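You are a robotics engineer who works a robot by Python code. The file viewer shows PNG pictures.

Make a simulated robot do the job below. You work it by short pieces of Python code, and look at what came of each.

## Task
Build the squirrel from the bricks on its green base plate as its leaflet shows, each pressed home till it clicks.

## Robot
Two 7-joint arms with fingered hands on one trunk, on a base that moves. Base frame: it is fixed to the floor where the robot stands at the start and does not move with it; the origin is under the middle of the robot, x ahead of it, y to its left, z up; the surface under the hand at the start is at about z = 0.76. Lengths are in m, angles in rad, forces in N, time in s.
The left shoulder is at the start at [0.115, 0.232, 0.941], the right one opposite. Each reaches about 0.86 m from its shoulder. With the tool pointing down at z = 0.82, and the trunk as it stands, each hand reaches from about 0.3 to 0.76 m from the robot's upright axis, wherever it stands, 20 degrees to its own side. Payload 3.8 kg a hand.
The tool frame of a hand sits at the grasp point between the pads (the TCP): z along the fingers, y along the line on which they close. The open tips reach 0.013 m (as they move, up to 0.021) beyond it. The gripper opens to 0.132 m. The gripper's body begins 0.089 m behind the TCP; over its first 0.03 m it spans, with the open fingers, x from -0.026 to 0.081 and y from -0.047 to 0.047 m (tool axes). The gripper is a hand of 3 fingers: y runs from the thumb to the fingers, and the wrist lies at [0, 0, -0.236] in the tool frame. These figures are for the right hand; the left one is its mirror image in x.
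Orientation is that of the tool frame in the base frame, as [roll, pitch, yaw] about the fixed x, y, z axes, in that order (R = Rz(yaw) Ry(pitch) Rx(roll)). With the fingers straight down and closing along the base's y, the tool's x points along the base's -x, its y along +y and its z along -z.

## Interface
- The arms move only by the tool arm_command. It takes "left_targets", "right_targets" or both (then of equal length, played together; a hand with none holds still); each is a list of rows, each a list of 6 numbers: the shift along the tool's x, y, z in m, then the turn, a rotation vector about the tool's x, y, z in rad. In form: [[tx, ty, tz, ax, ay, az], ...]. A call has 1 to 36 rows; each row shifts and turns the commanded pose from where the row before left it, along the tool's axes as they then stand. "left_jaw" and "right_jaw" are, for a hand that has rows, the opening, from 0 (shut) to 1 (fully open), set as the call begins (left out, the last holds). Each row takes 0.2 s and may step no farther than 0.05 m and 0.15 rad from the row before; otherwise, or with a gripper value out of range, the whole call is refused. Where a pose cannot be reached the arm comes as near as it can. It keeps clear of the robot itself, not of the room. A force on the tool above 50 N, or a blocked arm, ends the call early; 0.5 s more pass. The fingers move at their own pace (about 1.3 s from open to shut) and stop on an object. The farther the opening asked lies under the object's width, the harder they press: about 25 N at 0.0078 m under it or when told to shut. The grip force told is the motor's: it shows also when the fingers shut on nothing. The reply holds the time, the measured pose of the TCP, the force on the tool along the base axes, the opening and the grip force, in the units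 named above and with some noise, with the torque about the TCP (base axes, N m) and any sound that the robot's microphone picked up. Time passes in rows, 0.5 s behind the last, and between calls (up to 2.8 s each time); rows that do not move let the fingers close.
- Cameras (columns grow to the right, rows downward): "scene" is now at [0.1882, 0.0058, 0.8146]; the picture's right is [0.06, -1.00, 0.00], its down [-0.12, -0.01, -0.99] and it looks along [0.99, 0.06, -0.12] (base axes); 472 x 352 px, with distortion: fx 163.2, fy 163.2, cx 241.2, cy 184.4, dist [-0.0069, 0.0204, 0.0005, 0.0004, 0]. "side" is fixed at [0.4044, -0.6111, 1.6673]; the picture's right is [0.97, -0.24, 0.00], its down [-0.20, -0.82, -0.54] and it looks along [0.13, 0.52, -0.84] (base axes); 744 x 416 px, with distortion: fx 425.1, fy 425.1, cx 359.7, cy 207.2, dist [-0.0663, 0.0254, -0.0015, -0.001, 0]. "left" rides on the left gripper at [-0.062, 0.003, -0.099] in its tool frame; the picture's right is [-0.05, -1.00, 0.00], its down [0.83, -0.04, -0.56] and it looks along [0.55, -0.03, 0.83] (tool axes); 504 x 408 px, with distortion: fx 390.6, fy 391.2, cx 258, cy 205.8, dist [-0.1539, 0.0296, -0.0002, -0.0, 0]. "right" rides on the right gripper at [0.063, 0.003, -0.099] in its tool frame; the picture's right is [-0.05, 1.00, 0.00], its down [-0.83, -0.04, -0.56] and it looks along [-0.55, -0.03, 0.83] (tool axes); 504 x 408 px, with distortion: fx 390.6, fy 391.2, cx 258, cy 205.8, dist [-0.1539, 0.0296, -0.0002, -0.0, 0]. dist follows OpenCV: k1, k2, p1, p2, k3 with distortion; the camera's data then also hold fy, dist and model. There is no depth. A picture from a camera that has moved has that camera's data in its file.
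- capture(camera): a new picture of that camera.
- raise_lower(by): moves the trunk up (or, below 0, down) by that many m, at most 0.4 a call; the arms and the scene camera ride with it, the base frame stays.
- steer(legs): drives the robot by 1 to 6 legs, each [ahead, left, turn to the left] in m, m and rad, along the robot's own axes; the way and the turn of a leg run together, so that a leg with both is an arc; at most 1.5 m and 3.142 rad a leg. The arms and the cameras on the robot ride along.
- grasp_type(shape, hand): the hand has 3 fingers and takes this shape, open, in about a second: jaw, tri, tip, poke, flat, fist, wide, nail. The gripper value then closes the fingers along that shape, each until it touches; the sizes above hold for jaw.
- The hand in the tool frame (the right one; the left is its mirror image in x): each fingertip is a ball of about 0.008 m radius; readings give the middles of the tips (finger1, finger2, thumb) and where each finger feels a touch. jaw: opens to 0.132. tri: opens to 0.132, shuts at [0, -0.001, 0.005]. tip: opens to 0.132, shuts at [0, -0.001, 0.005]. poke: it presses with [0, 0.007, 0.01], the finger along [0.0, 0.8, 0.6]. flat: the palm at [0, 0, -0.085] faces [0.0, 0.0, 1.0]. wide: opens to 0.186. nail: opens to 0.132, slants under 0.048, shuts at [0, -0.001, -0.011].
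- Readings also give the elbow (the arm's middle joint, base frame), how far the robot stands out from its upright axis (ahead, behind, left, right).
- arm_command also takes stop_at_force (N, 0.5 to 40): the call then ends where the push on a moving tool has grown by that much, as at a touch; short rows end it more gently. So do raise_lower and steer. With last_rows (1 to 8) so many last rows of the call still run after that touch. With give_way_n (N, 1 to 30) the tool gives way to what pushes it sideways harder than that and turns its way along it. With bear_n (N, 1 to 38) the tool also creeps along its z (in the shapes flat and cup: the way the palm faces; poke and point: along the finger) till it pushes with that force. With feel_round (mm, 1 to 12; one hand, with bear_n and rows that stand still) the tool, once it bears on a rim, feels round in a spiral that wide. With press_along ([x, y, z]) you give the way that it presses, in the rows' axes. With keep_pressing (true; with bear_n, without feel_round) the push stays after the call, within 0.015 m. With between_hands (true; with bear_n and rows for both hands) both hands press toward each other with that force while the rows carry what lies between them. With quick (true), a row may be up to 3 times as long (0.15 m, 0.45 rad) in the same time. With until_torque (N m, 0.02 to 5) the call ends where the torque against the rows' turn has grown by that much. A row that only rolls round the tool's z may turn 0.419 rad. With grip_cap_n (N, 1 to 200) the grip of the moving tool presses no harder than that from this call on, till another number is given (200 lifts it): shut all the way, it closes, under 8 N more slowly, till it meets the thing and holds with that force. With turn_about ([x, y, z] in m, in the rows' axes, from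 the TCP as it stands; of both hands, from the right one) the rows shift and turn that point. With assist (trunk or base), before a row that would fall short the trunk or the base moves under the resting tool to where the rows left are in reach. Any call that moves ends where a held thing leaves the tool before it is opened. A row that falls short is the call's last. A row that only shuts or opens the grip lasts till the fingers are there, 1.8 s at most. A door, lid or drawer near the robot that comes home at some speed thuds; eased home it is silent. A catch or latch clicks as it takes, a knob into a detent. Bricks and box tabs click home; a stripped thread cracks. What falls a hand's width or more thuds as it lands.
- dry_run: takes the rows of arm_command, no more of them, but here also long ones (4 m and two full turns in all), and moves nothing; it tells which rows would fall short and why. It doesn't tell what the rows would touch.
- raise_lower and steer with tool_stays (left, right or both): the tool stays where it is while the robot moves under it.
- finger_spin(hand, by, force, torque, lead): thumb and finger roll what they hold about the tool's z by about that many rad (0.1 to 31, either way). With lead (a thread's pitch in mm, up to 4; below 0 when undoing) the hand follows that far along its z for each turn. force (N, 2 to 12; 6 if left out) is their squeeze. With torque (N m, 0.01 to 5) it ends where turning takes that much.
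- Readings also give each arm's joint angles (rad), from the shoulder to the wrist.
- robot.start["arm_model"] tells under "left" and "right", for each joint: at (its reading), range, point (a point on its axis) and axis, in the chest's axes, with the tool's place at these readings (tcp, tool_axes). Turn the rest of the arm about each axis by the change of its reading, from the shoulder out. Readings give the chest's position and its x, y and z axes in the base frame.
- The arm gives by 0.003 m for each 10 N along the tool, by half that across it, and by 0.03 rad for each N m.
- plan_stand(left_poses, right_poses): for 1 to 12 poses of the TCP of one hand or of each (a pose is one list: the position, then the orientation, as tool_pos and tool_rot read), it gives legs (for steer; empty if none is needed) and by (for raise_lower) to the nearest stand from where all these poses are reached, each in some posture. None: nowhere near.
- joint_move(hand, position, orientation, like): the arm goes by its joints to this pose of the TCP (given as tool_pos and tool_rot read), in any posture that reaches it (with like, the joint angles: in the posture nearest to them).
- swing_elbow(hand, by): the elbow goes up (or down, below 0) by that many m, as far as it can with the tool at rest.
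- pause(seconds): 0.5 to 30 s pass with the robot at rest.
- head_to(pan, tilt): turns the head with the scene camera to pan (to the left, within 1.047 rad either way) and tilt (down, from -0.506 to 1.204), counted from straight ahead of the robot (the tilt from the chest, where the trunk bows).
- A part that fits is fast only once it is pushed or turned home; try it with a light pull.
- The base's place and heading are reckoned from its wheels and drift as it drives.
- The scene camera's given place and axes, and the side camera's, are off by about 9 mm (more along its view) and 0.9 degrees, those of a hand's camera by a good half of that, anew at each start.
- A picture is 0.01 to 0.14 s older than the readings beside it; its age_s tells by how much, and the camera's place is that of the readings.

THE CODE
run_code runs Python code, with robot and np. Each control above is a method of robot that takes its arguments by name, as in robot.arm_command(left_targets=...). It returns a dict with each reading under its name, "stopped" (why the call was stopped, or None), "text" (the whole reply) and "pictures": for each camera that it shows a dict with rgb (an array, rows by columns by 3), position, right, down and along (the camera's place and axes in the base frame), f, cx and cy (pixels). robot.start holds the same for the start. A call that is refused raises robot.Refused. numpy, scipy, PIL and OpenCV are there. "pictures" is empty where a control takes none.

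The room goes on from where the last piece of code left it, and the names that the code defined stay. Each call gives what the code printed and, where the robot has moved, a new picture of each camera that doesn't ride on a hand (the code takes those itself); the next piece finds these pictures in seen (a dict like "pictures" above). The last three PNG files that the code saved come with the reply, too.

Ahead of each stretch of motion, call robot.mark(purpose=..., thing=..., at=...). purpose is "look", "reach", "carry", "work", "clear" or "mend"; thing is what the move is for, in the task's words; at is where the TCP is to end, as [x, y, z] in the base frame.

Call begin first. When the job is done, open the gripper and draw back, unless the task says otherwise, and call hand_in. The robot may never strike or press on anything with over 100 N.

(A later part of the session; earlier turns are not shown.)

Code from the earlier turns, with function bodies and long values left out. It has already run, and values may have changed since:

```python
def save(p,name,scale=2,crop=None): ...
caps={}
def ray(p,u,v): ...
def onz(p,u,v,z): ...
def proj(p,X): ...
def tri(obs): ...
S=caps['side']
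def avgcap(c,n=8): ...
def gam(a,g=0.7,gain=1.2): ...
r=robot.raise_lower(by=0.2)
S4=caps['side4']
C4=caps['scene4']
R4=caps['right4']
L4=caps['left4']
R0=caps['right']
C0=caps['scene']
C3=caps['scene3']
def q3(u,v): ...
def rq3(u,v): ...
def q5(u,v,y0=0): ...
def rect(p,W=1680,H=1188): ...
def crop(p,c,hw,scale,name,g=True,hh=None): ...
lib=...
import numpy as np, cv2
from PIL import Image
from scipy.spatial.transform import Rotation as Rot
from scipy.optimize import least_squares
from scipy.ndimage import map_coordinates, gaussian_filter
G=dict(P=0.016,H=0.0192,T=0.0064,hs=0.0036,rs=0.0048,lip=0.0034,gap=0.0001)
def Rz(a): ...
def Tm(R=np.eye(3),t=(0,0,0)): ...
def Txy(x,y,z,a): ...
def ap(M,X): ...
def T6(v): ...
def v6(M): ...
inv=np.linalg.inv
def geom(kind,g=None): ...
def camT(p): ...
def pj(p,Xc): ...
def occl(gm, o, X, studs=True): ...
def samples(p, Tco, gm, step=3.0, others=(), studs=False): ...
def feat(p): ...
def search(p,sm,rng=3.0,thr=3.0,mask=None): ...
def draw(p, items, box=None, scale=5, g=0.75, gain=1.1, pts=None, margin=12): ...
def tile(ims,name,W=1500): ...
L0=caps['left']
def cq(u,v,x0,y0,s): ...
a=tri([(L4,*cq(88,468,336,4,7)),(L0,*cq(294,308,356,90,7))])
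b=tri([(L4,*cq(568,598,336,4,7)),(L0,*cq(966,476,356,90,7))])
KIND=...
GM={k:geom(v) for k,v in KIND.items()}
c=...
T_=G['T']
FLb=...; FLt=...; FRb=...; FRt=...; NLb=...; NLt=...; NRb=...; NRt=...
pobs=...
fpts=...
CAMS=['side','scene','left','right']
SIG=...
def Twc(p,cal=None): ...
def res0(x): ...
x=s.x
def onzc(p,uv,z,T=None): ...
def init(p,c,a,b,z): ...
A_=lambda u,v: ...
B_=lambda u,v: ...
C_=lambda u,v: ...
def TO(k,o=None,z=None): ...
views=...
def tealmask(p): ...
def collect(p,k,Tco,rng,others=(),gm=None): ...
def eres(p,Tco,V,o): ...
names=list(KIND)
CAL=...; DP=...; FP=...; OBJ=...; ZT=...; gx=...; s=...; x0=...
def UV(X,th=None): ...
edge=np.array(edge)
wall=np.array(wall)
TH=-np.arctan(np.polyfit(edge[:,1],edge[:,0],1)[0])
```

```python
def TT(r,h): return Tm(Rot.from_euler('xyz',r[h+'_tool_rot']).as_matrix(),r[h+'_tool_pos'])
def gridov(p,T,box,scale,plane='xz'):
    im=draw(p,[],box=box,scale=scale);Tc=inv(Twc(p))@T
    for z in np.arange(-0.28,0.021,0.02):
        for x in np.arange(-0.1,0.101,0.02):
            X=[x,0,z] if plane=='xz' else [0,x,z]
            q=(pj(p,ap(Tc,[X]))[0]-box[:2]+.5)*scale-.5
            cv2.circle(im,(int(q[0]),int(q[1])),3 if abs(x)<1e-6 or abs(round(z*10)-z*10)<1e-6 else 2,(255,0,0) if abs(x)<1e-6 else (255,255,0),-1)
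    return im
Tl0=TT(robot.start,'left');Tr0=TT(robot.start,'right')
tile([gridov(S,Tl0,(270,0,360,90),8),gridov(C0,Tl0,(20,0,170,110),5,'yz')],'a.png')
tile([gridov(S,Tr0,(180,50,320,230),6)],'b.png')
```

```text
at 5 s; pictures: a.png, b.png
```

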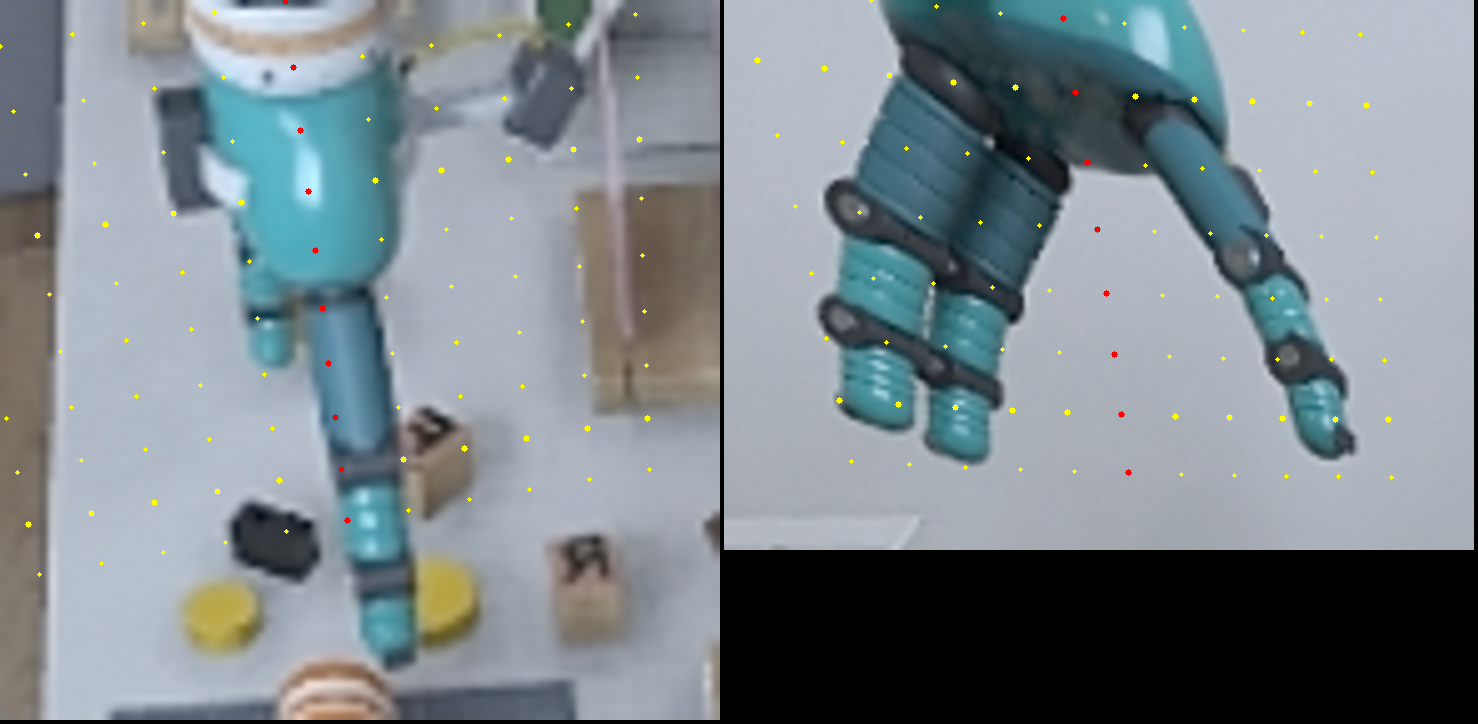

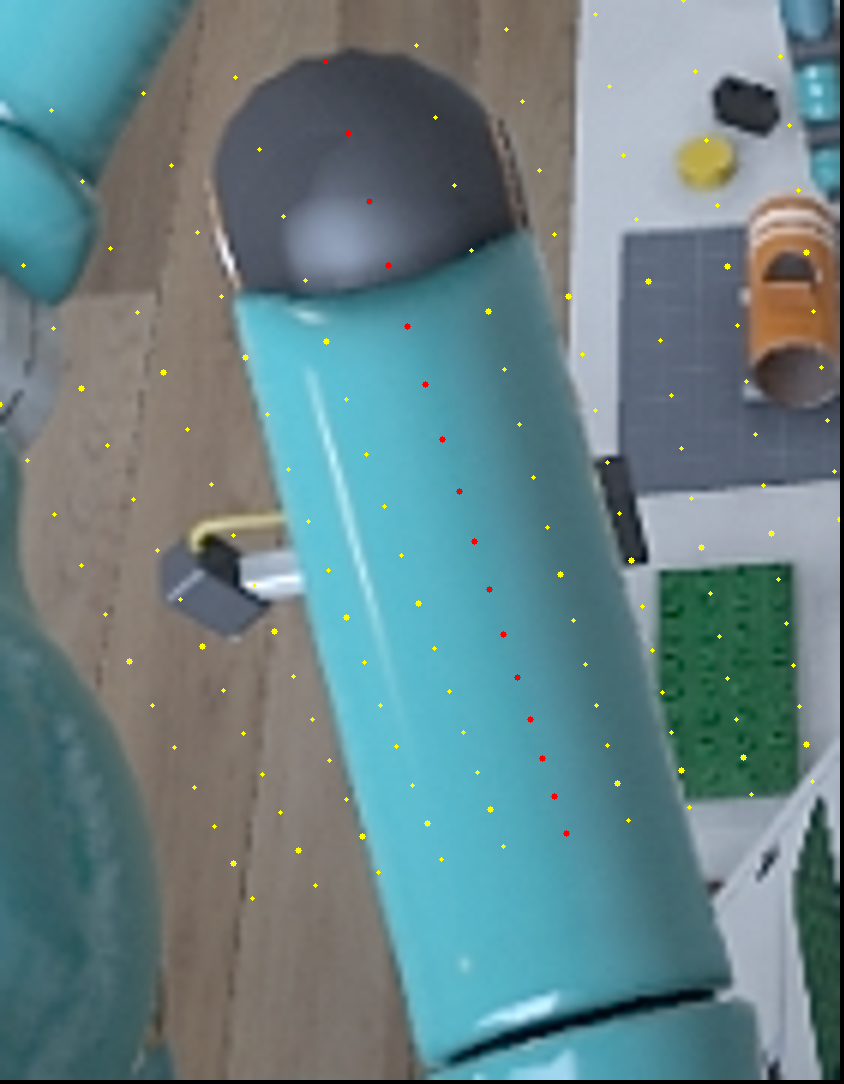

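```python
AM=robot.start['arm_model']
def fk(h,q):
    m=AM[h];M=np.eye(4);P=[];A=[]
    for i in range(7):
        a=np.array(m['axis'][i]);a=a/np.linalg.norm(a);p=np.array(m['point'][i]);P.append(ap(M,p));A.append(M[:3,:3]@a)
        R=Rot.from_rotvec(a*(q[i]-m['at'][i])).as_matrix();M=M@Tm(R,p-R@p)
    u,s,vt=np.linalg.svd(np.array(m['tool_axes']).T)
    return M@Tm(u@vt,m['tcp']),np.array(P),np.array(A)
def chestT(r):
    u,s,vt=np.linalg.svd(np.array(r['chest axes']).T);return Tm(u@vt,r['chest position'])
rr=r
for h in ('left','right'):
    T,P,A=fk(h,rr[h+'_joint angles']);print(h,(chestT(rr)@T)[:3,3].round(4),rr[h+'_tool_pos'],ap(chestT(rr),P[3]).round(4),rr[h+'_elbow'])
    print(np.round(np.array(AM[h]['tool_axes']),3))
def jac(h,q):
    T,P,A=fk(h,q);return T,P,np.r_[np.cross(A,T[:3,3]-P).T,A.T]
def ik_step(h,q,Tt,n=30):
    q=np.array(q,float);lo,hi=np.array(AM[h]['range']).T
    for _ in range(n):
        T,P,J=jac(h,q);e=np.r_[Tt[:3,3]-T[:3,3],Rot.from_matrix(Tt[:3,:3]@T[:3,:3].T).as_rotvec()]
        if np.abs(e).max()<1e-5: break
        W=np.ones(7)
        for _2 in range(3):
            Jw=J*W;dq=W*(Jw.T@np.linalg.solve(Jw@Jw.T+1e-5*np.eye(6),e));bad=((q>=hi-1e-6)&(dq>0))|((q<=lo+1e-6)&(dq<0))
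            if not bad.any(): break
            W[bad]=0
        q=np.clip(q+dq*min(1,0.3/max(np.abs(dq).max(),1e-9)),lo,hi)
    return q,np.linalg.norm(e[:3])+0.1*np.linalg.norm(e[3:])
def Rtool(psi,tilt=0,roll=0):
    # psi: heading of tool y; z down; tilt>0: wrist leans toward tool +x ; roll>0: wrist leans toward tool +y
    y=np.array([np.cos(psi),np.sin(psi),0]);z=np.array([0,0,-1.]);R=np.c_[np.cross(y,z),y,z]
    return R@Rot.from_rotvec([0,-tilt,0]).as_matrix()@Rot.from_rotvec([roll,0,0]).as_matrix()
d2r=np.radians
Ttab=Tm(Rz(TH))
def leafd(X):
    o=np.array([0.337,-0.427,0.765]);e1=np.array([0,1.,0]);e2=np.array([0.150,0,0.261]);L2=np.linalg.norm(e2);e2=e2/L2
    d=X-o;a=np.clip(d@e1,0,0.419);b=np.clip(d@e2,0,L2);return np.linalg.norm(d-a[:,None]*e1-b[:,None]*e2,axis=1)
def armclear(Pw):
    s=np.linspace(0,1,14)[:,None];fa=Pw[3]*(1-s)+Pw[5]*s;ua=Pw[1]*(1-s)+Pw[3]*s
    return min((leafd(fa)-0.042).min(),(leafd(ua)-0.05).min()),min((0.717-fa[:,0]-0.04).min(),0.717-Pw[3,0]-0.05)
base_now=Txy(rr['robot x, y, heading'][0],rr['robot x, y, heading'][1],0,rr['robot x, y, heading'][2]);Tbc=inv(base_now)@chestT(rr)
poses={'right':[('oslope2',.684,.098,.78,85,11),('o2x6',.651,-.045,.78,-17,0),('white',.613,-.24,.78,39,0),('br2x4',.403,.045,.78,-14,0),('br1',.579,-.17,.78,29,0),('tan',.585,-.325,.78,-5,0),('o2x2',.663,-.156,.78,89,3),('br2',.678,-.233,.78,105,6),('oplate',.653,.218,.775,21,0),
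 ('pl0',.393,.23,.785,0,11),('pl1',.393,.15,.81,90,0),('pl2',.393,.14,.86,0,6),('over',.6,-.24,1.07,39,0),('over2',.6,-.03,.9,20,0)],
 'left':[('oslope3',.499,.135,.78,-106,0),('bslope',.608,.555,.78,-76,0),('black',.408,.563,.78,-31,0),('oplate',.653,.218,.775,21,0),('pl',.393,.18,.87,0,0),('plh',.393,.18,.93,0,0)]}
def manifold(h,Tt,q0):
    q,e=ik_step(h,q0,Tt,80);out=[]
    if e>1e-3: return out
    lo,hi=np.array(AM[h]['range']).T;out.append(q)
    for sg in (1,-1):
        qq=q.copy();pv=None
        for _ in range(25):
            J=jac(h,qq)[2];n=np.linalg.svd(J)[2][-1]
            n=n*sg*np.sign(n[2]) if pv is None else n*np.sign(n@pv);pv=n
            q2=qq+0.15*n
            if (q2>hi).any() or (q2<lo).any(): break
            qq,e=ik_step(h,q2,Tt,6);out.append(qq)
    return out
def evalstand(ub,vb,hb,dz=0):
    C=Txy(ub,vb,dz,hb)@Tbc
    for h in poses:
        lo,hi=np.array(AM[h]['range']).T
        for n,u,v,z,ps,ti in poses[h]:
            Tt=inv(C)@Tm(Rtool(d2r(ps),d2r(ti)),(u,v,z));q0=np.array(rr[h+'_joint angles']);ms=manifold(h,Tt,q0)
            if not ms: print(h,n,'none');continue
            Pw=[ap(C,fk(h,q)[1]) for q in ms];cl=np.array([armclear(P) for P in Pw]);ez=np.array([P[3,2] for P in Pw]);ok=cl.min(1)>0.015
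            print(h,n,'first: elbow',Pw[0][3].round(2),'clear',cl[0].round(3),'q',ms[0].round(2),'| elbow z range',ez.min().round(2),ez.max().round(2),'clear for z>',ez[ok].min().round(2) if ok.any() else None)
evalstand(0.13,0.06,0)
```

```text
left [0.4994 0.2858 1.1603] [0.5005, 0.2863, 1.1601] [0.2831 0.4427 1.2621] [0.2844, 0.4457, 1.2611]
[[-0.802 -0.    -0.598]
 [-0.     1.    -0.   ]
 [ 0.598 -0.    -0.802]]
right [ 0.3514 -0.1209  1.2211] [0.3523, -0.1194, 1.2196] [ 0.3019 -0.3787  1.3145] [0.301, -0.3795, 1.3141]
[[-0.8 -0.  -0.6]
 [ 0.   1.  -0. ]
 [ 0.6 -0.  -0.8]]
right oslope2 first: elbow [ 0.52 -0.16  1.09] clear [0.014 0.038] q [ 1.77  0.41 -1.49  1.28  1.31 -1.29 -0.17] | elbow z range 0.91 1.23 clear for z> 1.1
right o2x6 first: elbow [ 0.51 -0.29  1.12] clear [0.043 0.026] q [ 1.76  0.8  -1.58  1.56  1.55 -1.22  1.44] | elbow z range 0.92 1.25 clear for z> 1.1
right white first: elbow [ 0.41 -0.43  1.12] clear [0.008 0.064] q [ 1.49  1.31 -1.41  1.81  1.49 -1.21  0.17] | elbow z range 0.92 1.25 clear for z> 1.15
right br2x4 first: elbow [ 0.53 -0.2   1.14] clear [0.01 0.14] q [ 1.91  0.55 -1.76  2.24  1.29 -1.18  2.39] | elbow z range 0.92 1.31 clear for z> 1.16
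right br1 first: elbow [ 0.43 -0.41  1.12] clear [0.004 0.098] q [ 1.56  1.22 -1.47  1.96  1.42 -1.23  0.62] | elbow z range 0.92 1.26 clear for z> 1.15
right tan first: elbow [ 0.36 -0.46  1.15] clear [0.001 0.092] q [ 1.47  1.52 -1.5   1.83  1.56 -1.1   0.75] | elbow z range 0.92 1.24 clear for z> 1.2
right o2x2 first: elbow [ 0.46 -0.37  1.09] clear [0.008 0.026] q [ 1.52  1.05 -1.33  1.65  1.4  -1.3  -0.59] | elbow z range 0.91 1.25 clear for z> 1.11
right br2 first: elbow [ 0.42 -0.41  1.09] clear [0.002 0.023] q [ 1.41  1.2  -1.25  1.62  1.42 -1.22 -1.07] | elbow z range 0.89 1.24 clear for z> 1.12
right oplate first: elbow [ 0.48 -0.01  1.08] clear [0.007 0.024] q [ 1.88 -0.07 -1.56  0.56  1.69 -1.32  0.65] | elbow z range 1.01 1.13 clear for z> 1.09
right pl0 first: elbow [0.46 0.02 1.16] clear [0.087 0.207] q [ 2.17 -0.12 -1.75  1.44  1.83 -1.24  1.91] | elbow z range 0.96 1.25 clear for z> 1.1
right pl1 first: elbow [ 0.52 -0.11  1.14] clear [0.035 0.148] q [ 1.97  0.28 -1.61  1.98  1.46 -1.27  0.56] | elbow z range 0.94 1.32 clear for z> 1.11
right pl2 first: elbow [ 0.5  -0.08  1.23] clear [0.11  0.169] q [ 2.27  0.27 -1.68  1.97  1.78 -1.17  2.06] | elbow z range 1.01 1.36 clear for z> 1.11
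right over first: elbow [ 0.38 -0.43  1.23] clear [0.184 0.077] q [ 1.99  1.47 -1.21  1.79  1.91 -1.78  0.13] | elbow z range 1.19 1.37 clear for z> 1.19
right over2 first: elbow [ 0.5  -0.31  1.19] clear [0.106 0.077] q [ 1.94  0.93 -1.48  1.84  1.69 -1.39  0.96] | elbow z range 1.03 1.36 clear for z> 1.11
left oslope3 first: elbow [0.5  0.42 1.11] clear [0.102 0.166] q [ 1.73  0.85 -1.61  2.12 -1.8   1.26  2.97] | elbow z range 0.92 1.14 clear for z> 0.92
left bslope none
left black none
left oplate first: elbow [0.48 0.45 1.08] clear [0.239 0.024] q [ 1.56  0.93 -1.36  1.61 -1.71  1.34 -1.74] | elbow z range 0.91 1.25 clear for z> 0.91
left pl none
left plh none
at 5 s; pictures: none, as the robot has not moved
```

```python
def rows_from(T0,Ts):
    out=[];T=T0
    for N in Ts:
        D=inv(T)@N;out.append([float(x) for x in v6(D)]);T=N
    return out
def interp(T0,T1,s):
    rv=Rot.from_matrix(T1[:3,:3]@T0[:3,:3].T).as_rotvec()
    return Tm(Rot.from_rotvec(rv*s).as_matrix()@T0[:3,:3],T0[:3,3]*(1-s)+T1[:3,3]*s)
def drytest(h,ub,vb,hb,plist,dz=0):
    M=base_now@inv(Ttab@Txy(ub,vb,dz,hb))@Ttab
    Ts=[M@Tm(Rtool(d2r(ps),d2r(ti)),(u,v,z)) for u,v,z,ps,ti in plist]
    d=robot.dry_run(**{h+'_targets':rows_from(TT(rr,h),Ts)});return d
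d=drytest('right',0.13,0.04,0,[(.42,.15,1.0,45,0),(.393,.184,.87,0,0),(.393,.23,.785,0,11),(.393,.14,.785,0,0),(.393,.14,.81,90,0)])
print(d)
for ub,vb in ((0.1,0.04),(0.13,0.04),(0.16,0.04)):
    print(ub,vb)
    print(drytest('right',ub,vb,0,[(.42,.15,1.0,45,0),(.393,.184,.87,0,0),(.393,.23,.785,0,11),(.393,.14,.785,0,0),(.393,.14,.81,90,0)])['text'])
    print(drytest('left',ub,vb,0,[(.45,.25,1.0,140,0),(.393,.184,.92,180,0),(.393,.184,.85,180,0),(.393,.13,.86,180,0)])['text'])
    print(drytest('right',ub,vb,0,[(.6,0,1.08,85,0),(.684,.098,.78,85,11),(.653,.218,.775,21,0)])['text'])
```

```text
{'stopped': None, 'text': 'every row is in reach\nright fingertips at the last pose, as now bent (base frame): [[0.248, 0.176, 0.807], [0.272, 0.176, 0.807], [0.26, 0.027, 0.808]]', 'every row is in reach': '', 'right fingertips at the last pose, as now bent (base frame)': [[0.248, 0.176, 0.807], [0.272, 0.176, 0.807], [0.26, 0.027, 0.808]], 'pictures': {}}
0.1 0.04
every row is in reach
right fingertips at the last pose, as now bent (base frame): [[0.278, 0.176, 0.807], [0.302, 0.176, 0.807], [0.29, 0.027, 0.808]]
left hand would fall short: row 2, 3 (row 2: joint 4, 6 at its end (1 is at the shoulder); short by 0.022 m and 0.122 rad; another posture of the arm reaches the last pose; with assist the robot looks for a place from which the rows are in reach)
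left fingertips at the last pose, as now bent (base frame): [[0.215, 0.107, 0.853], [0.215, 0.083, 0.853], [0.364, 0.095, 0.855]]
right hand would fall short: row 3 (row 3: the arm is stretched; short by 0.039 m and 0.349 rad; the last pose is in reach with the trunk moved by -0.05 m; with assist the robot looks for a place from which the rows are in reach)
right fingertips at the last pose, as now bent (base frame): [[0.615, 0.217, 0.773], [0.623, 0.194, 0.773], [0.48, 0.152, 0.774]]
0.13 0.04
every row is in reach
right fingertips at the last pose, as now bent (base frame): [[0.248, 0.176, 0.807], [0.272, 0.176, 0.807], [0.26, 0.027, 0.808]]
left hand would fall short: row 2, 3, 4 (row 2: joint 4 at its end (1 is at the shoulder); short by 0.093 m and 0.541 rad; another posture of the arm reaches the last pose; with assist the robot looks for a place from which the rows are in reach)
left fingertips at the last pose, as now bent (base frame): [[0.185, 0.107, 0.853], [0.185, 0.083, 0.853], [0.334, 0.095, 0.855]]
every row is in reach
right fingertips at the last pose, as now bent (base frame): [[0.585, 0.217, 0.773], [0.593, 0.194, 0.773], [0.45, 0.152, 0.774]]
0.16 0.04
every row is in reach
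right fingertips at the last pose, as now bent (base frame): [[0.218, 0.176, 0.807], [0.242, 0.176, 0.807], [0.23, 0.027, 0.808]]
left hand would fall short: row 1, 2, 3, 4 (row 1: joint 4 at its end (1 is at the shoulder); short by 0.009 m and 0.035 rad; the last pose is in reach with the trunk moved by 0.05 m; with assist the robot looks for a place from which the rows are in reach)
left fingertips at the last pose, as now bent (base frame): [[0.155, 0.107, 0.853], [0.155, 0.083, 0.853], [0.304, 0.095, 0.855]]
every row is in reach
right fingertips at the last pose, as now bent (base frame): [[0.555, 0.217, 0.773], [0.563, 0.195, 0.773], [0.42, 0.153, 0.774]]
at 5 s; pictures: scene, side
```

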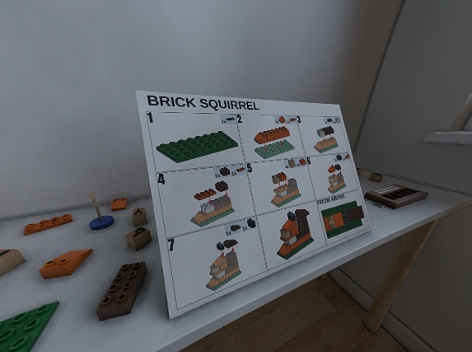

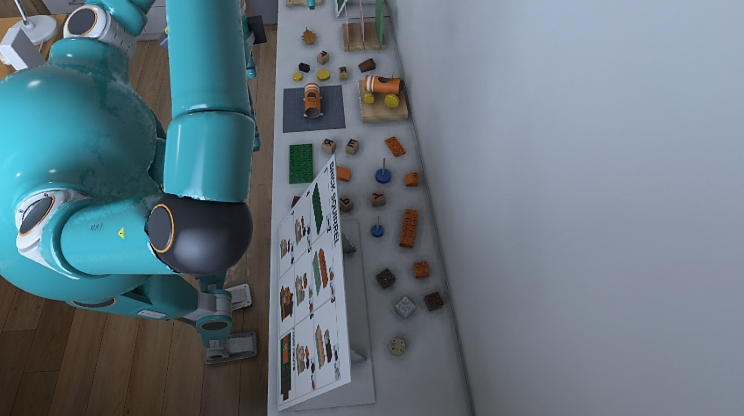

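```python
poses['left']=[('oplate',.653,.218,.775,201,0),('bslope',.612,.555,.78,104,3),('black',.408,.563,.78,149,0),('plo',.393,.2,.81,180,0),('pl',.393,.15,.86,180,0),('plh',.393,.15,.92,180,0)]
poses['right']+= [('oslope3',.495,.135,.78,74,0),('pl3',.393,.18,.85,180,0)]
for dz in (0,):
    evalstand(0.115,0.02,0.157,dz)
for h in poses:
    for n,*pp in poses[h]:
        print(h,n,drytest(h,0.115,0.02,0.157,[tuple(pp)])['text'].split('\n')[0])
```

```text
right oslope2 first: elbow [ 0.54 -0.17  1.09] clear [0.018 0.038] q [ 1.74  0.5  -1.47  1.3   1.31 -1.3  -0.1 ] | elbow z range 0.91 1.23 clear for z> 1.09
right o2x6 first: elbow [ 0.53 -0.3   1.12] clear [0.048 0.026] q [ 1.73  0.91 -1.58  1.62  1.55 -1.21  1.54] | elbow z range 0.92 1.26 clear for z> 1.09
right white first: elbow [ 0.44 -0.45  1.14] clear [0.022 0.064] q [ 1.45  1.44 -1.43  1.91  1.49 -1.16  0.3 ] | elbow z range 0.91 1.25 clear for z> 1.13
right br2x4 first: elbow [ 0.55 -0.19  1.14] clear [0.005 0.119] q [ 1.91  0.59 -1.76  2.22  1.31 -1.17  2.48] | elbow z range 0.91 1.31 clear for z> 1.19
right br1 first: elbow [ 0.47 -0.42  1.13] clear [0.017 0.098] q [ 1.53  1.33 -1.49  2.04  1.41 -1.19  0.75] | elbow z range 0.92 1.26 clear for z> 1.13
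right tan first: elbow [ 0.38 -0.48  1.17] clear [0.011 0.092] q [ 1.45  1.66 -1.56  1.95  1.55 -1.02  0.87] | elbow z range 0.91 1.24 clear for z> 1.19
right o2x2 first: elbow [ 0.49 -0.39  1.1 ] clear [0.025 0.026] q [ 1.48  1.18 -1.33  1.74  1.41 -1.27 -0.47] | elbow z range 0.9 1.25 clear for z> 1.1
right br2 first: elbow [ 0.45 -0.44  1.11] clear [0.019 0.023] q [ 1.37  1.35 -1.27  1.73  1.43 -1.16 -0.94] | elbow z range 0.89 1.25 clear for z> 1.11
right oplate first: elbow [ 0.49 -0.02  1.08] clear [0.004 0.024] q [ 1.86  0.01 -1.54  0.53  1.68 -1.33  0.69] | elbow z range 1.02 1.12 clear for z> 1.09
right pl0 first: elbow [0.46 0.02 1.15] clear [0.077 0.204] q [ 2.12 -0.06 -1.75  1.35  1.84 -1.27  1.92] | elbow z range 0.97 1.24 clear for z> 1.09
right pl1 first: elbow [ 0.53 -0.1   1.14] clear [0.033 0.136] q [ 1.95  0.33 -1.6   1.93  1.48 -1.27  0.61] | elbow z range 0.95 1.32 clear for z> 1.11
right pl2 first: elbow [ 0.51 -0.08  1.23] clear [0.107 0.157] q [ 2.24  0.32 -1.7   1.91  1.8  -1.19  2.11] | elbow z range 1.01 1.35 clear for z> 1.11
right over first: elbow [ 0.4  -0.45  1.24] clear [0.175 0.077] q [ 1.98  1.62 -1.22  1.89  1.94 -1.77  0.24] | elbow z range 1.19 1.33 clear for z> 1.19
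right over2 first: elbow [ 0.52 -0.31  1.19] clear [0.104 0.077] q [ 1.92  1.03 -1.49  1.88  1.69 -1.38  1.06] | elbow z range 1.03 1.35 clear for z> 1.09
right oslope3 first: elbow [ 0.54 -0.15  1.1 ] clear [0.003 0.125] q [ 1.83  0.45 -1.58  1.72  1.45 -1.28  0.55] | elbow z range 0.92 1.28 clear for z> 1.15
right pl3 first: elbow [ 0.53 -0.09  1.11] clear [0.038 0.141] q [ 1.89  0.27 -1.4   1.84  1.48 -1.49 -1.01] | elbow z range 0.97 1.34 clear for z> 1.09
left oplate first: elbow [0.44 0.41 1.1 ] clear [0.239 0.024] q [ 1.71  0.76 -1.51  1.37 -1.59  1.27  1.19] | elbow z range 0.91 1.23 clear for z> 0.91
left bslope first: elbow [0.32 0.54 1.11] clear [0.388 0.077] q [ 1.44  1.28 -1.36  1.18 -1.47  1.19 -1.26] | elbow z range 0.93 1.2 clear for z> 0.93
left black first: elbow [0.17 0.58 1.19] clear [0.388 0.269] q [ 1.34  1.83 -1.57  1.89 -1.48  0.93 -0.35] | elbow z range 0.91 1.22 clear for z> 0.91
left plo first: elbow [0.38 0.49 1.12] clear [0.185 0.284] q [ 1.66  1.07 -1.55  2.46 -1.86  1.34  1.63] | elbow z range 0.95 1.32 clear for z> 0.95
left pl first: elbow [0.42 0.44 1.16] clear [0.155 0.248] q [ 1.86  0.93 -1.51  2.44 -1.67  1.35  1.76] | elbow z range 1.0 1.39 clear for z> 1.0
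left plh first: elbow [0.41 0.44 1.22] clear [0.183 0.26 ] q [ 2.02  1.   -1.44  2.45 -1.45  1.36  1.72] | elbow z range 1.05 1.42 clear for z> 1.05
right oslope2 every row is in reach
right o2x6 every row is in reach
right white every row is in reach
right br2x4 every row is in reach
right br1 every row is in reach
right tan every row is in reach
right o2x2 every row is in reach
right br2 every row is in reach
right oplate every row is in reach
right pl0 every row is in reach
right pl1 every row is in reach
right pl2 every row is in reach
right over every row is in reach
right over2 every row is in reach
right oslope3 every row is in reach
right pl3 every row is in reach
left oplate every row is in reach
left bslope every row is in reach
left black every row is in reach
left plo every row is in reach
left pl every row is in reach
left plh every row is in reach
at 5 s; pictures: scene, side
```

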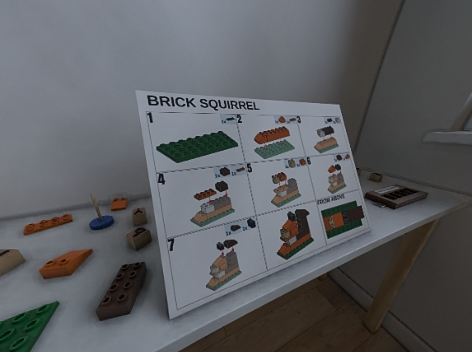

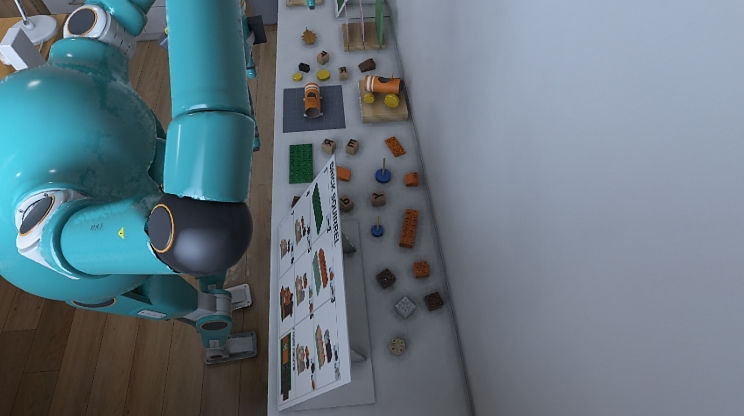

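```python
robot.mark(purpose='reach',thing='orange slope brick',at=[0.47,-0.119,1.22])
r=robot.steer(legs=[[0.118,0,0]])
print(r['text'])
r=robot.head_to(pan=0.6,tilt=0.45);rr=r
print(r['head pan, tilt'])
def cap(c,n=4):
    p=avgcap(c,n);p['cam']=c
    if c in('left','right'): p['mask']=tealmask(p)
    return p
C5,L5,R5,S5=cap('scene'),cap('left'),cap('right'),cap('side')
allit=lambda p,T=None:[(GM[k],inv(Twc(p))@TO(k)) for k in names]
full=lambda p:(0,0,p['rgb'].shape[1],p['rgb'].shape[0])
def viewall(p,name,scale=2,ks=None):
    its=[]
    for k in (ks or names):
        T=inv(Twc(p))@TO(k);q=pj(p,T[None,:3,3])[0]
        if T[2,3]>0.03 and np.hypot(*T[:2,3])/T[2,3]<2 and -30<q[0]<p['rgb'].shape[1]+30 and -30<q[1]<p['rgb'].shape[0]+30: its.append((GM[k],T))
    Image.fromarray(draw(p,its,box=full(p),scale=scale)).save(name)
viewall(C5,'a.png',3);viewall(L5,'b.png',2.5);viewall(R5,'c.png',2.5)
```

```text
time_s: 6.6
left_tool_pos: [0.6285, 0.2858, 1.1581]
left_tool_rot: [-3.138, -0.008, 3.137]
left_force: [0.0, 0.2, 0.1]
left_torque: [0.0, 0.05, 0.0]
left_opening: 0.132
left_gripper_force: 0.1
left_shape: jaw
left_fingertips: [[-0.0121, 0.0741, 0.005], [0.0118, 0.0746, 0.0049], [0.0002, -0.0756, 0.0035]]
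left_joint angles: [2.145, 1.297, -1.161, 1.445, -1.243, 2.011, -0.84]
left_elbow: [0.4089, 0.4413, 1.2604]
right_tool_pos: [0.4807, -0.1213, 1.2207]
right_tool_rot: [-3.14, -0.004, 3.138]
right_force: [1.8, -0.1, -1.0]
right_torque: [-0.04, 0.05, 0.0]
right_opening: 0.1319
right_gripper_force: 0.1
right_shape: jaw
right_fingertips: [[0.0119, 0.0741, 0.0044], [-0.0117, 0.0742, 0.0048], [-0.0001, -0.0751, 0.0038]]
right_joint angles: [2.363, 1.082, -1.014, 1.775, 2.258, -2.011, -0.101]
right_elbow: [0.4266, -0.3767, 1.3145]
trunk travel left (down, up): [-0.423, 0.058]
robot x, y, heading: [0.1228, -0.0003, -0.009]
stands out: [0.593, 0.28, 0.511, 0.448]
chest position: [0.1522, -0.0008, 1.1258]
chest axes: [[0.9365, -0.0026, -0.3508], [0.0027, 1.0, 0.0], [0.3508, -0.001, 0.9365]]
head pan, tilt: [-0.599, 0.4]
[0.599, 0.452]
at 8 s; pictures: scene, side, a.png, b.png, c.png
```

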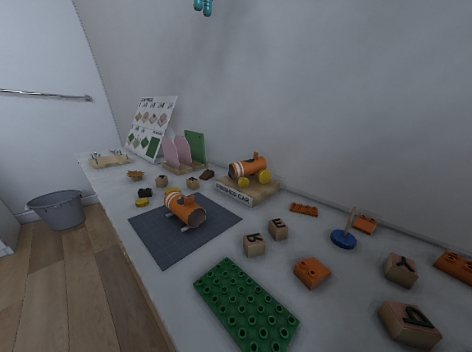

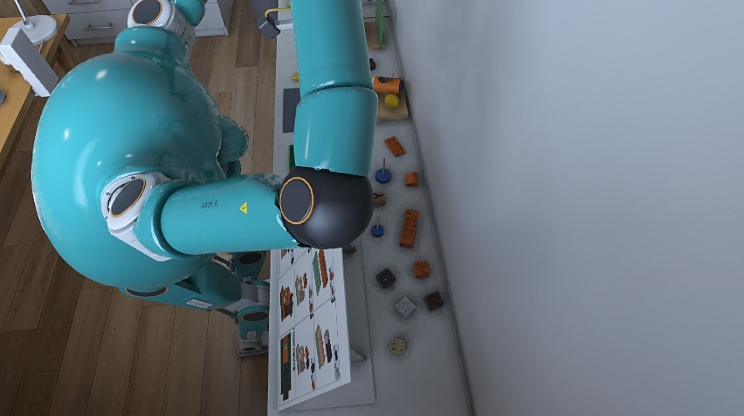

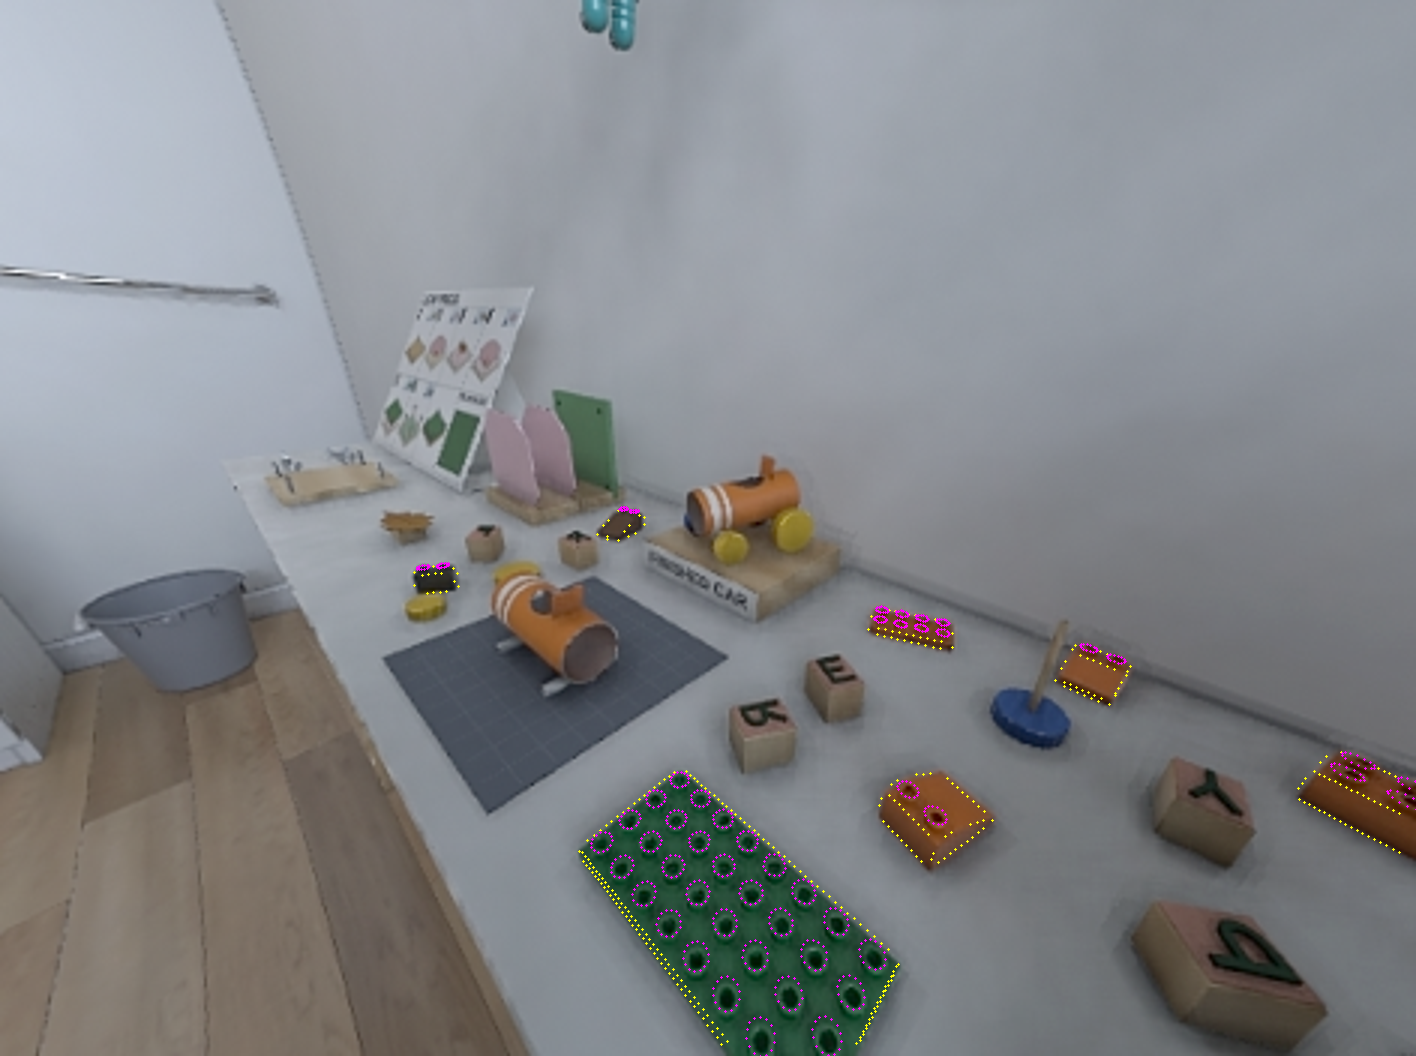

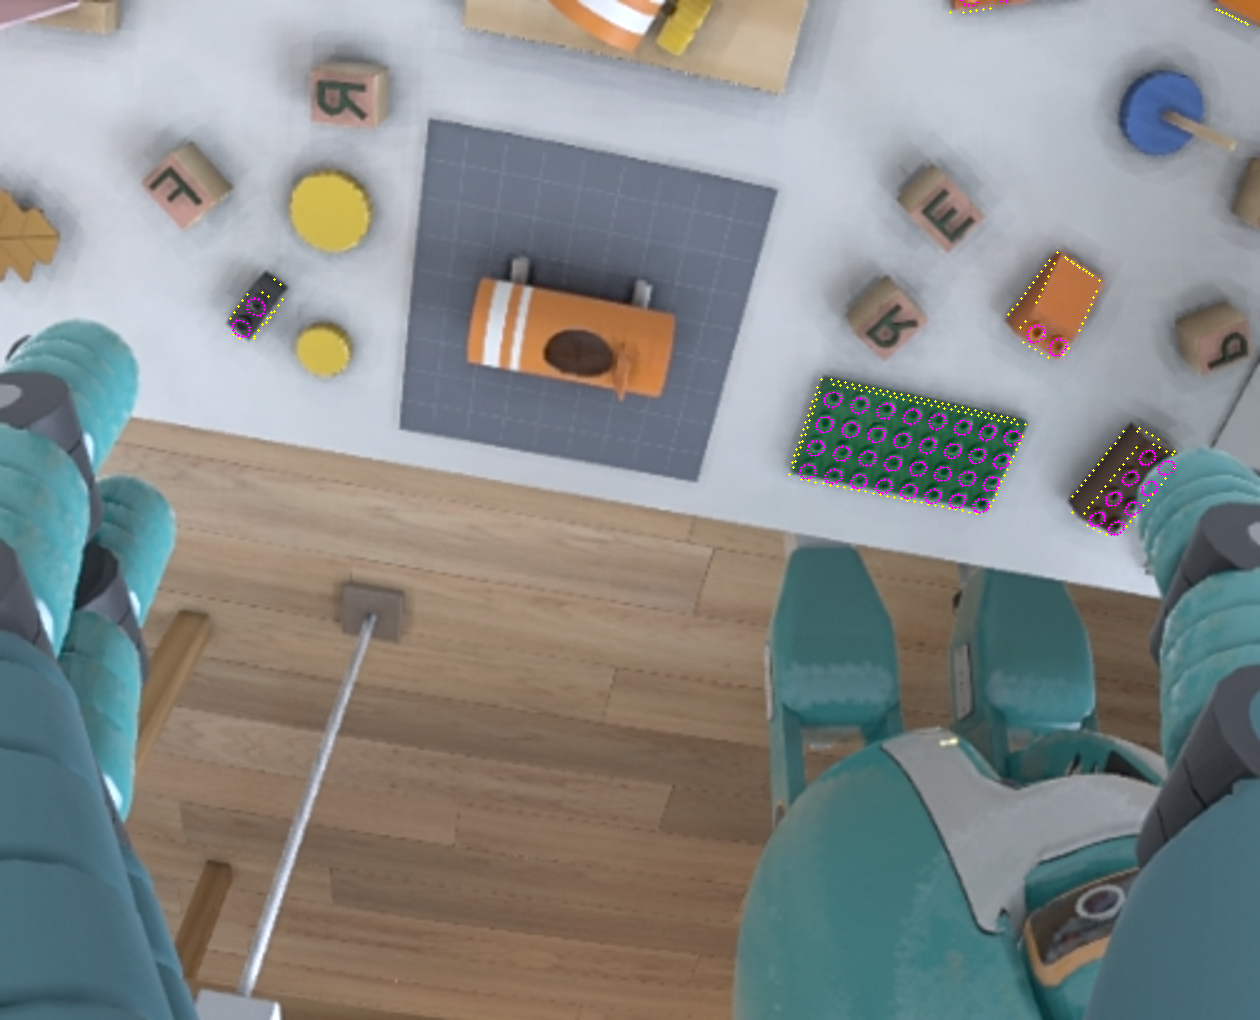

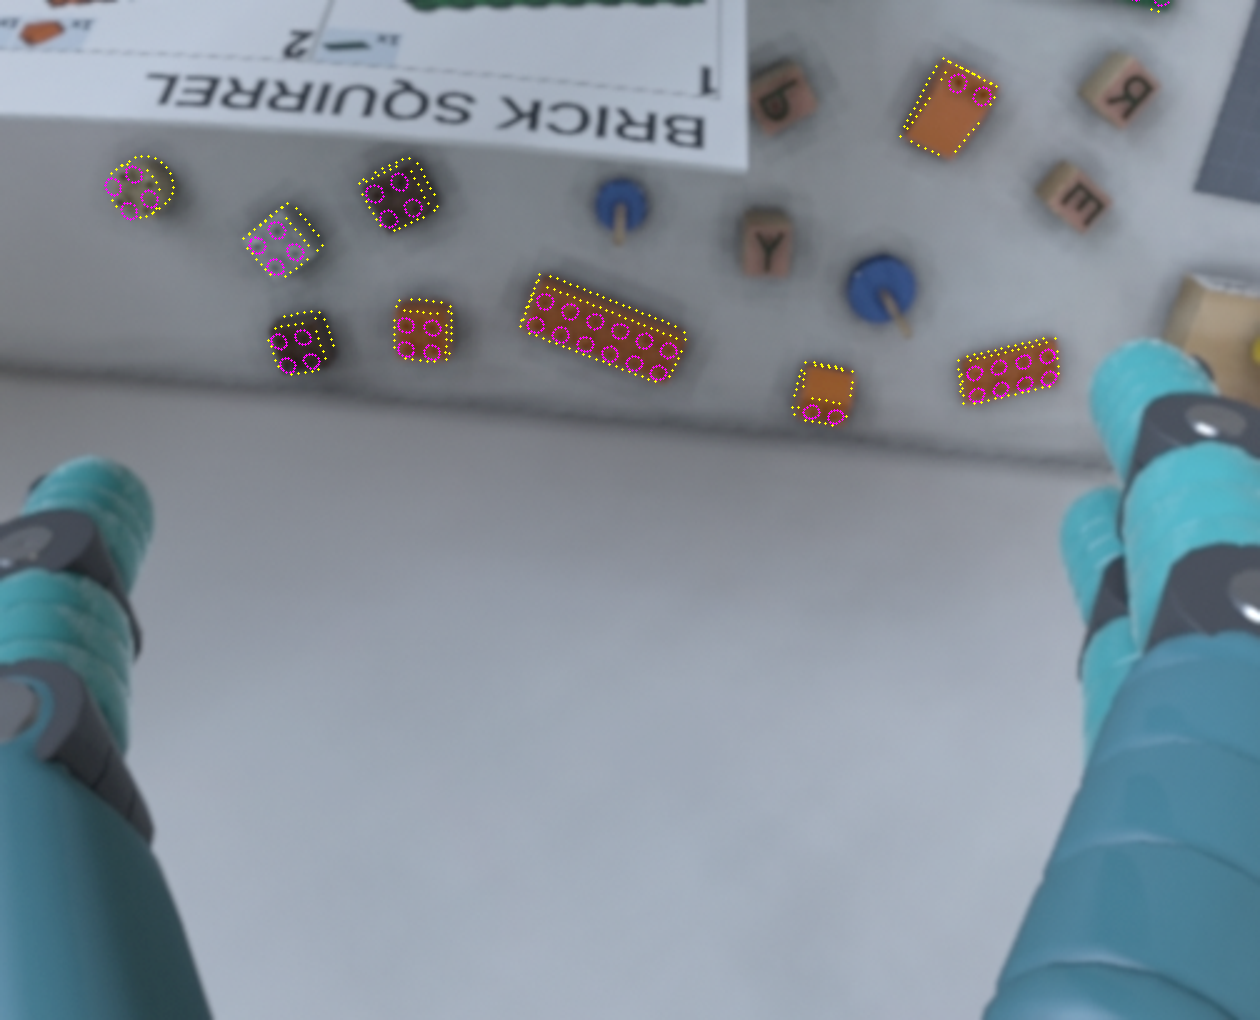

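```python
robot.mark(purpose='look',thing='green base plate',at=[0.48,-0.121,1.22])
r=robot.head_to(pan=0.6,tilt=0.75);rr=r;print(r['head pan, tilt'])
C6=cap('scene')
MOUNT={}
for h,ps in (('left',[(L0,robot.start),(L5,rr)]),('right',[(R0,robot.start),(R5,rr)])):
    for p,r_ in ps: print(h,v6(inv(TT(r_,h))@camT(p)).round(5))
    MOUNT[h]=inv(TT(ps[0][1],h))@camT(ps[0][0])
def ballpts(p,h,tips,cal=None,rad=0.008):
    Tc=inv(MOUNT[h]@T6(CAL[h] if cal is None else cal));out=[]
    for t in tips:
        c=ap(Tc,t);d=c/np.linalg.norm(c);a=np.cross(d,[0,1,0]);a/=np.linalg.norm(a);b=np.cross(d,a);an=np.arange(36)*np.pi/18
        out.append(pj(p,c+rad*(np.outer(np.cos(an),a)+np.outer(np.sin(an),b))))
    return np.concatenate(out)
ims=[]
for h,p in (('right',R5),('left',L5)):
    for cal in (np.zeros(6),None):
        pts=ballpts(p,h,rr[h+'_fingertips'],cal)
        ims+=[draw(p,[],box=(0,115,90,260),scale=4,pts=pts),draw(p,[],box=(414,115,504,260),scale=4,pts=pts)]
tile(ims,'a.png');viewall(C6,'b.png',3)
```

```text
[0.599, 0.75]
left [-0.0631   0.00382 -0.1004  -0.45142  0.47599 -1.57125]
left [-0.06299  0.00307 -0.09947 -0.45204  0.47769 -1.57352]
right [ 0.0635   0.0036  -0.09943 -0.45088 -0.47607  1.57076]
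right [ 0.06282  0.00482 -0.09695 -0.45502 -0.47695  1.57036]
at 10 s; pictures: scene, side, a.png, b.png
```

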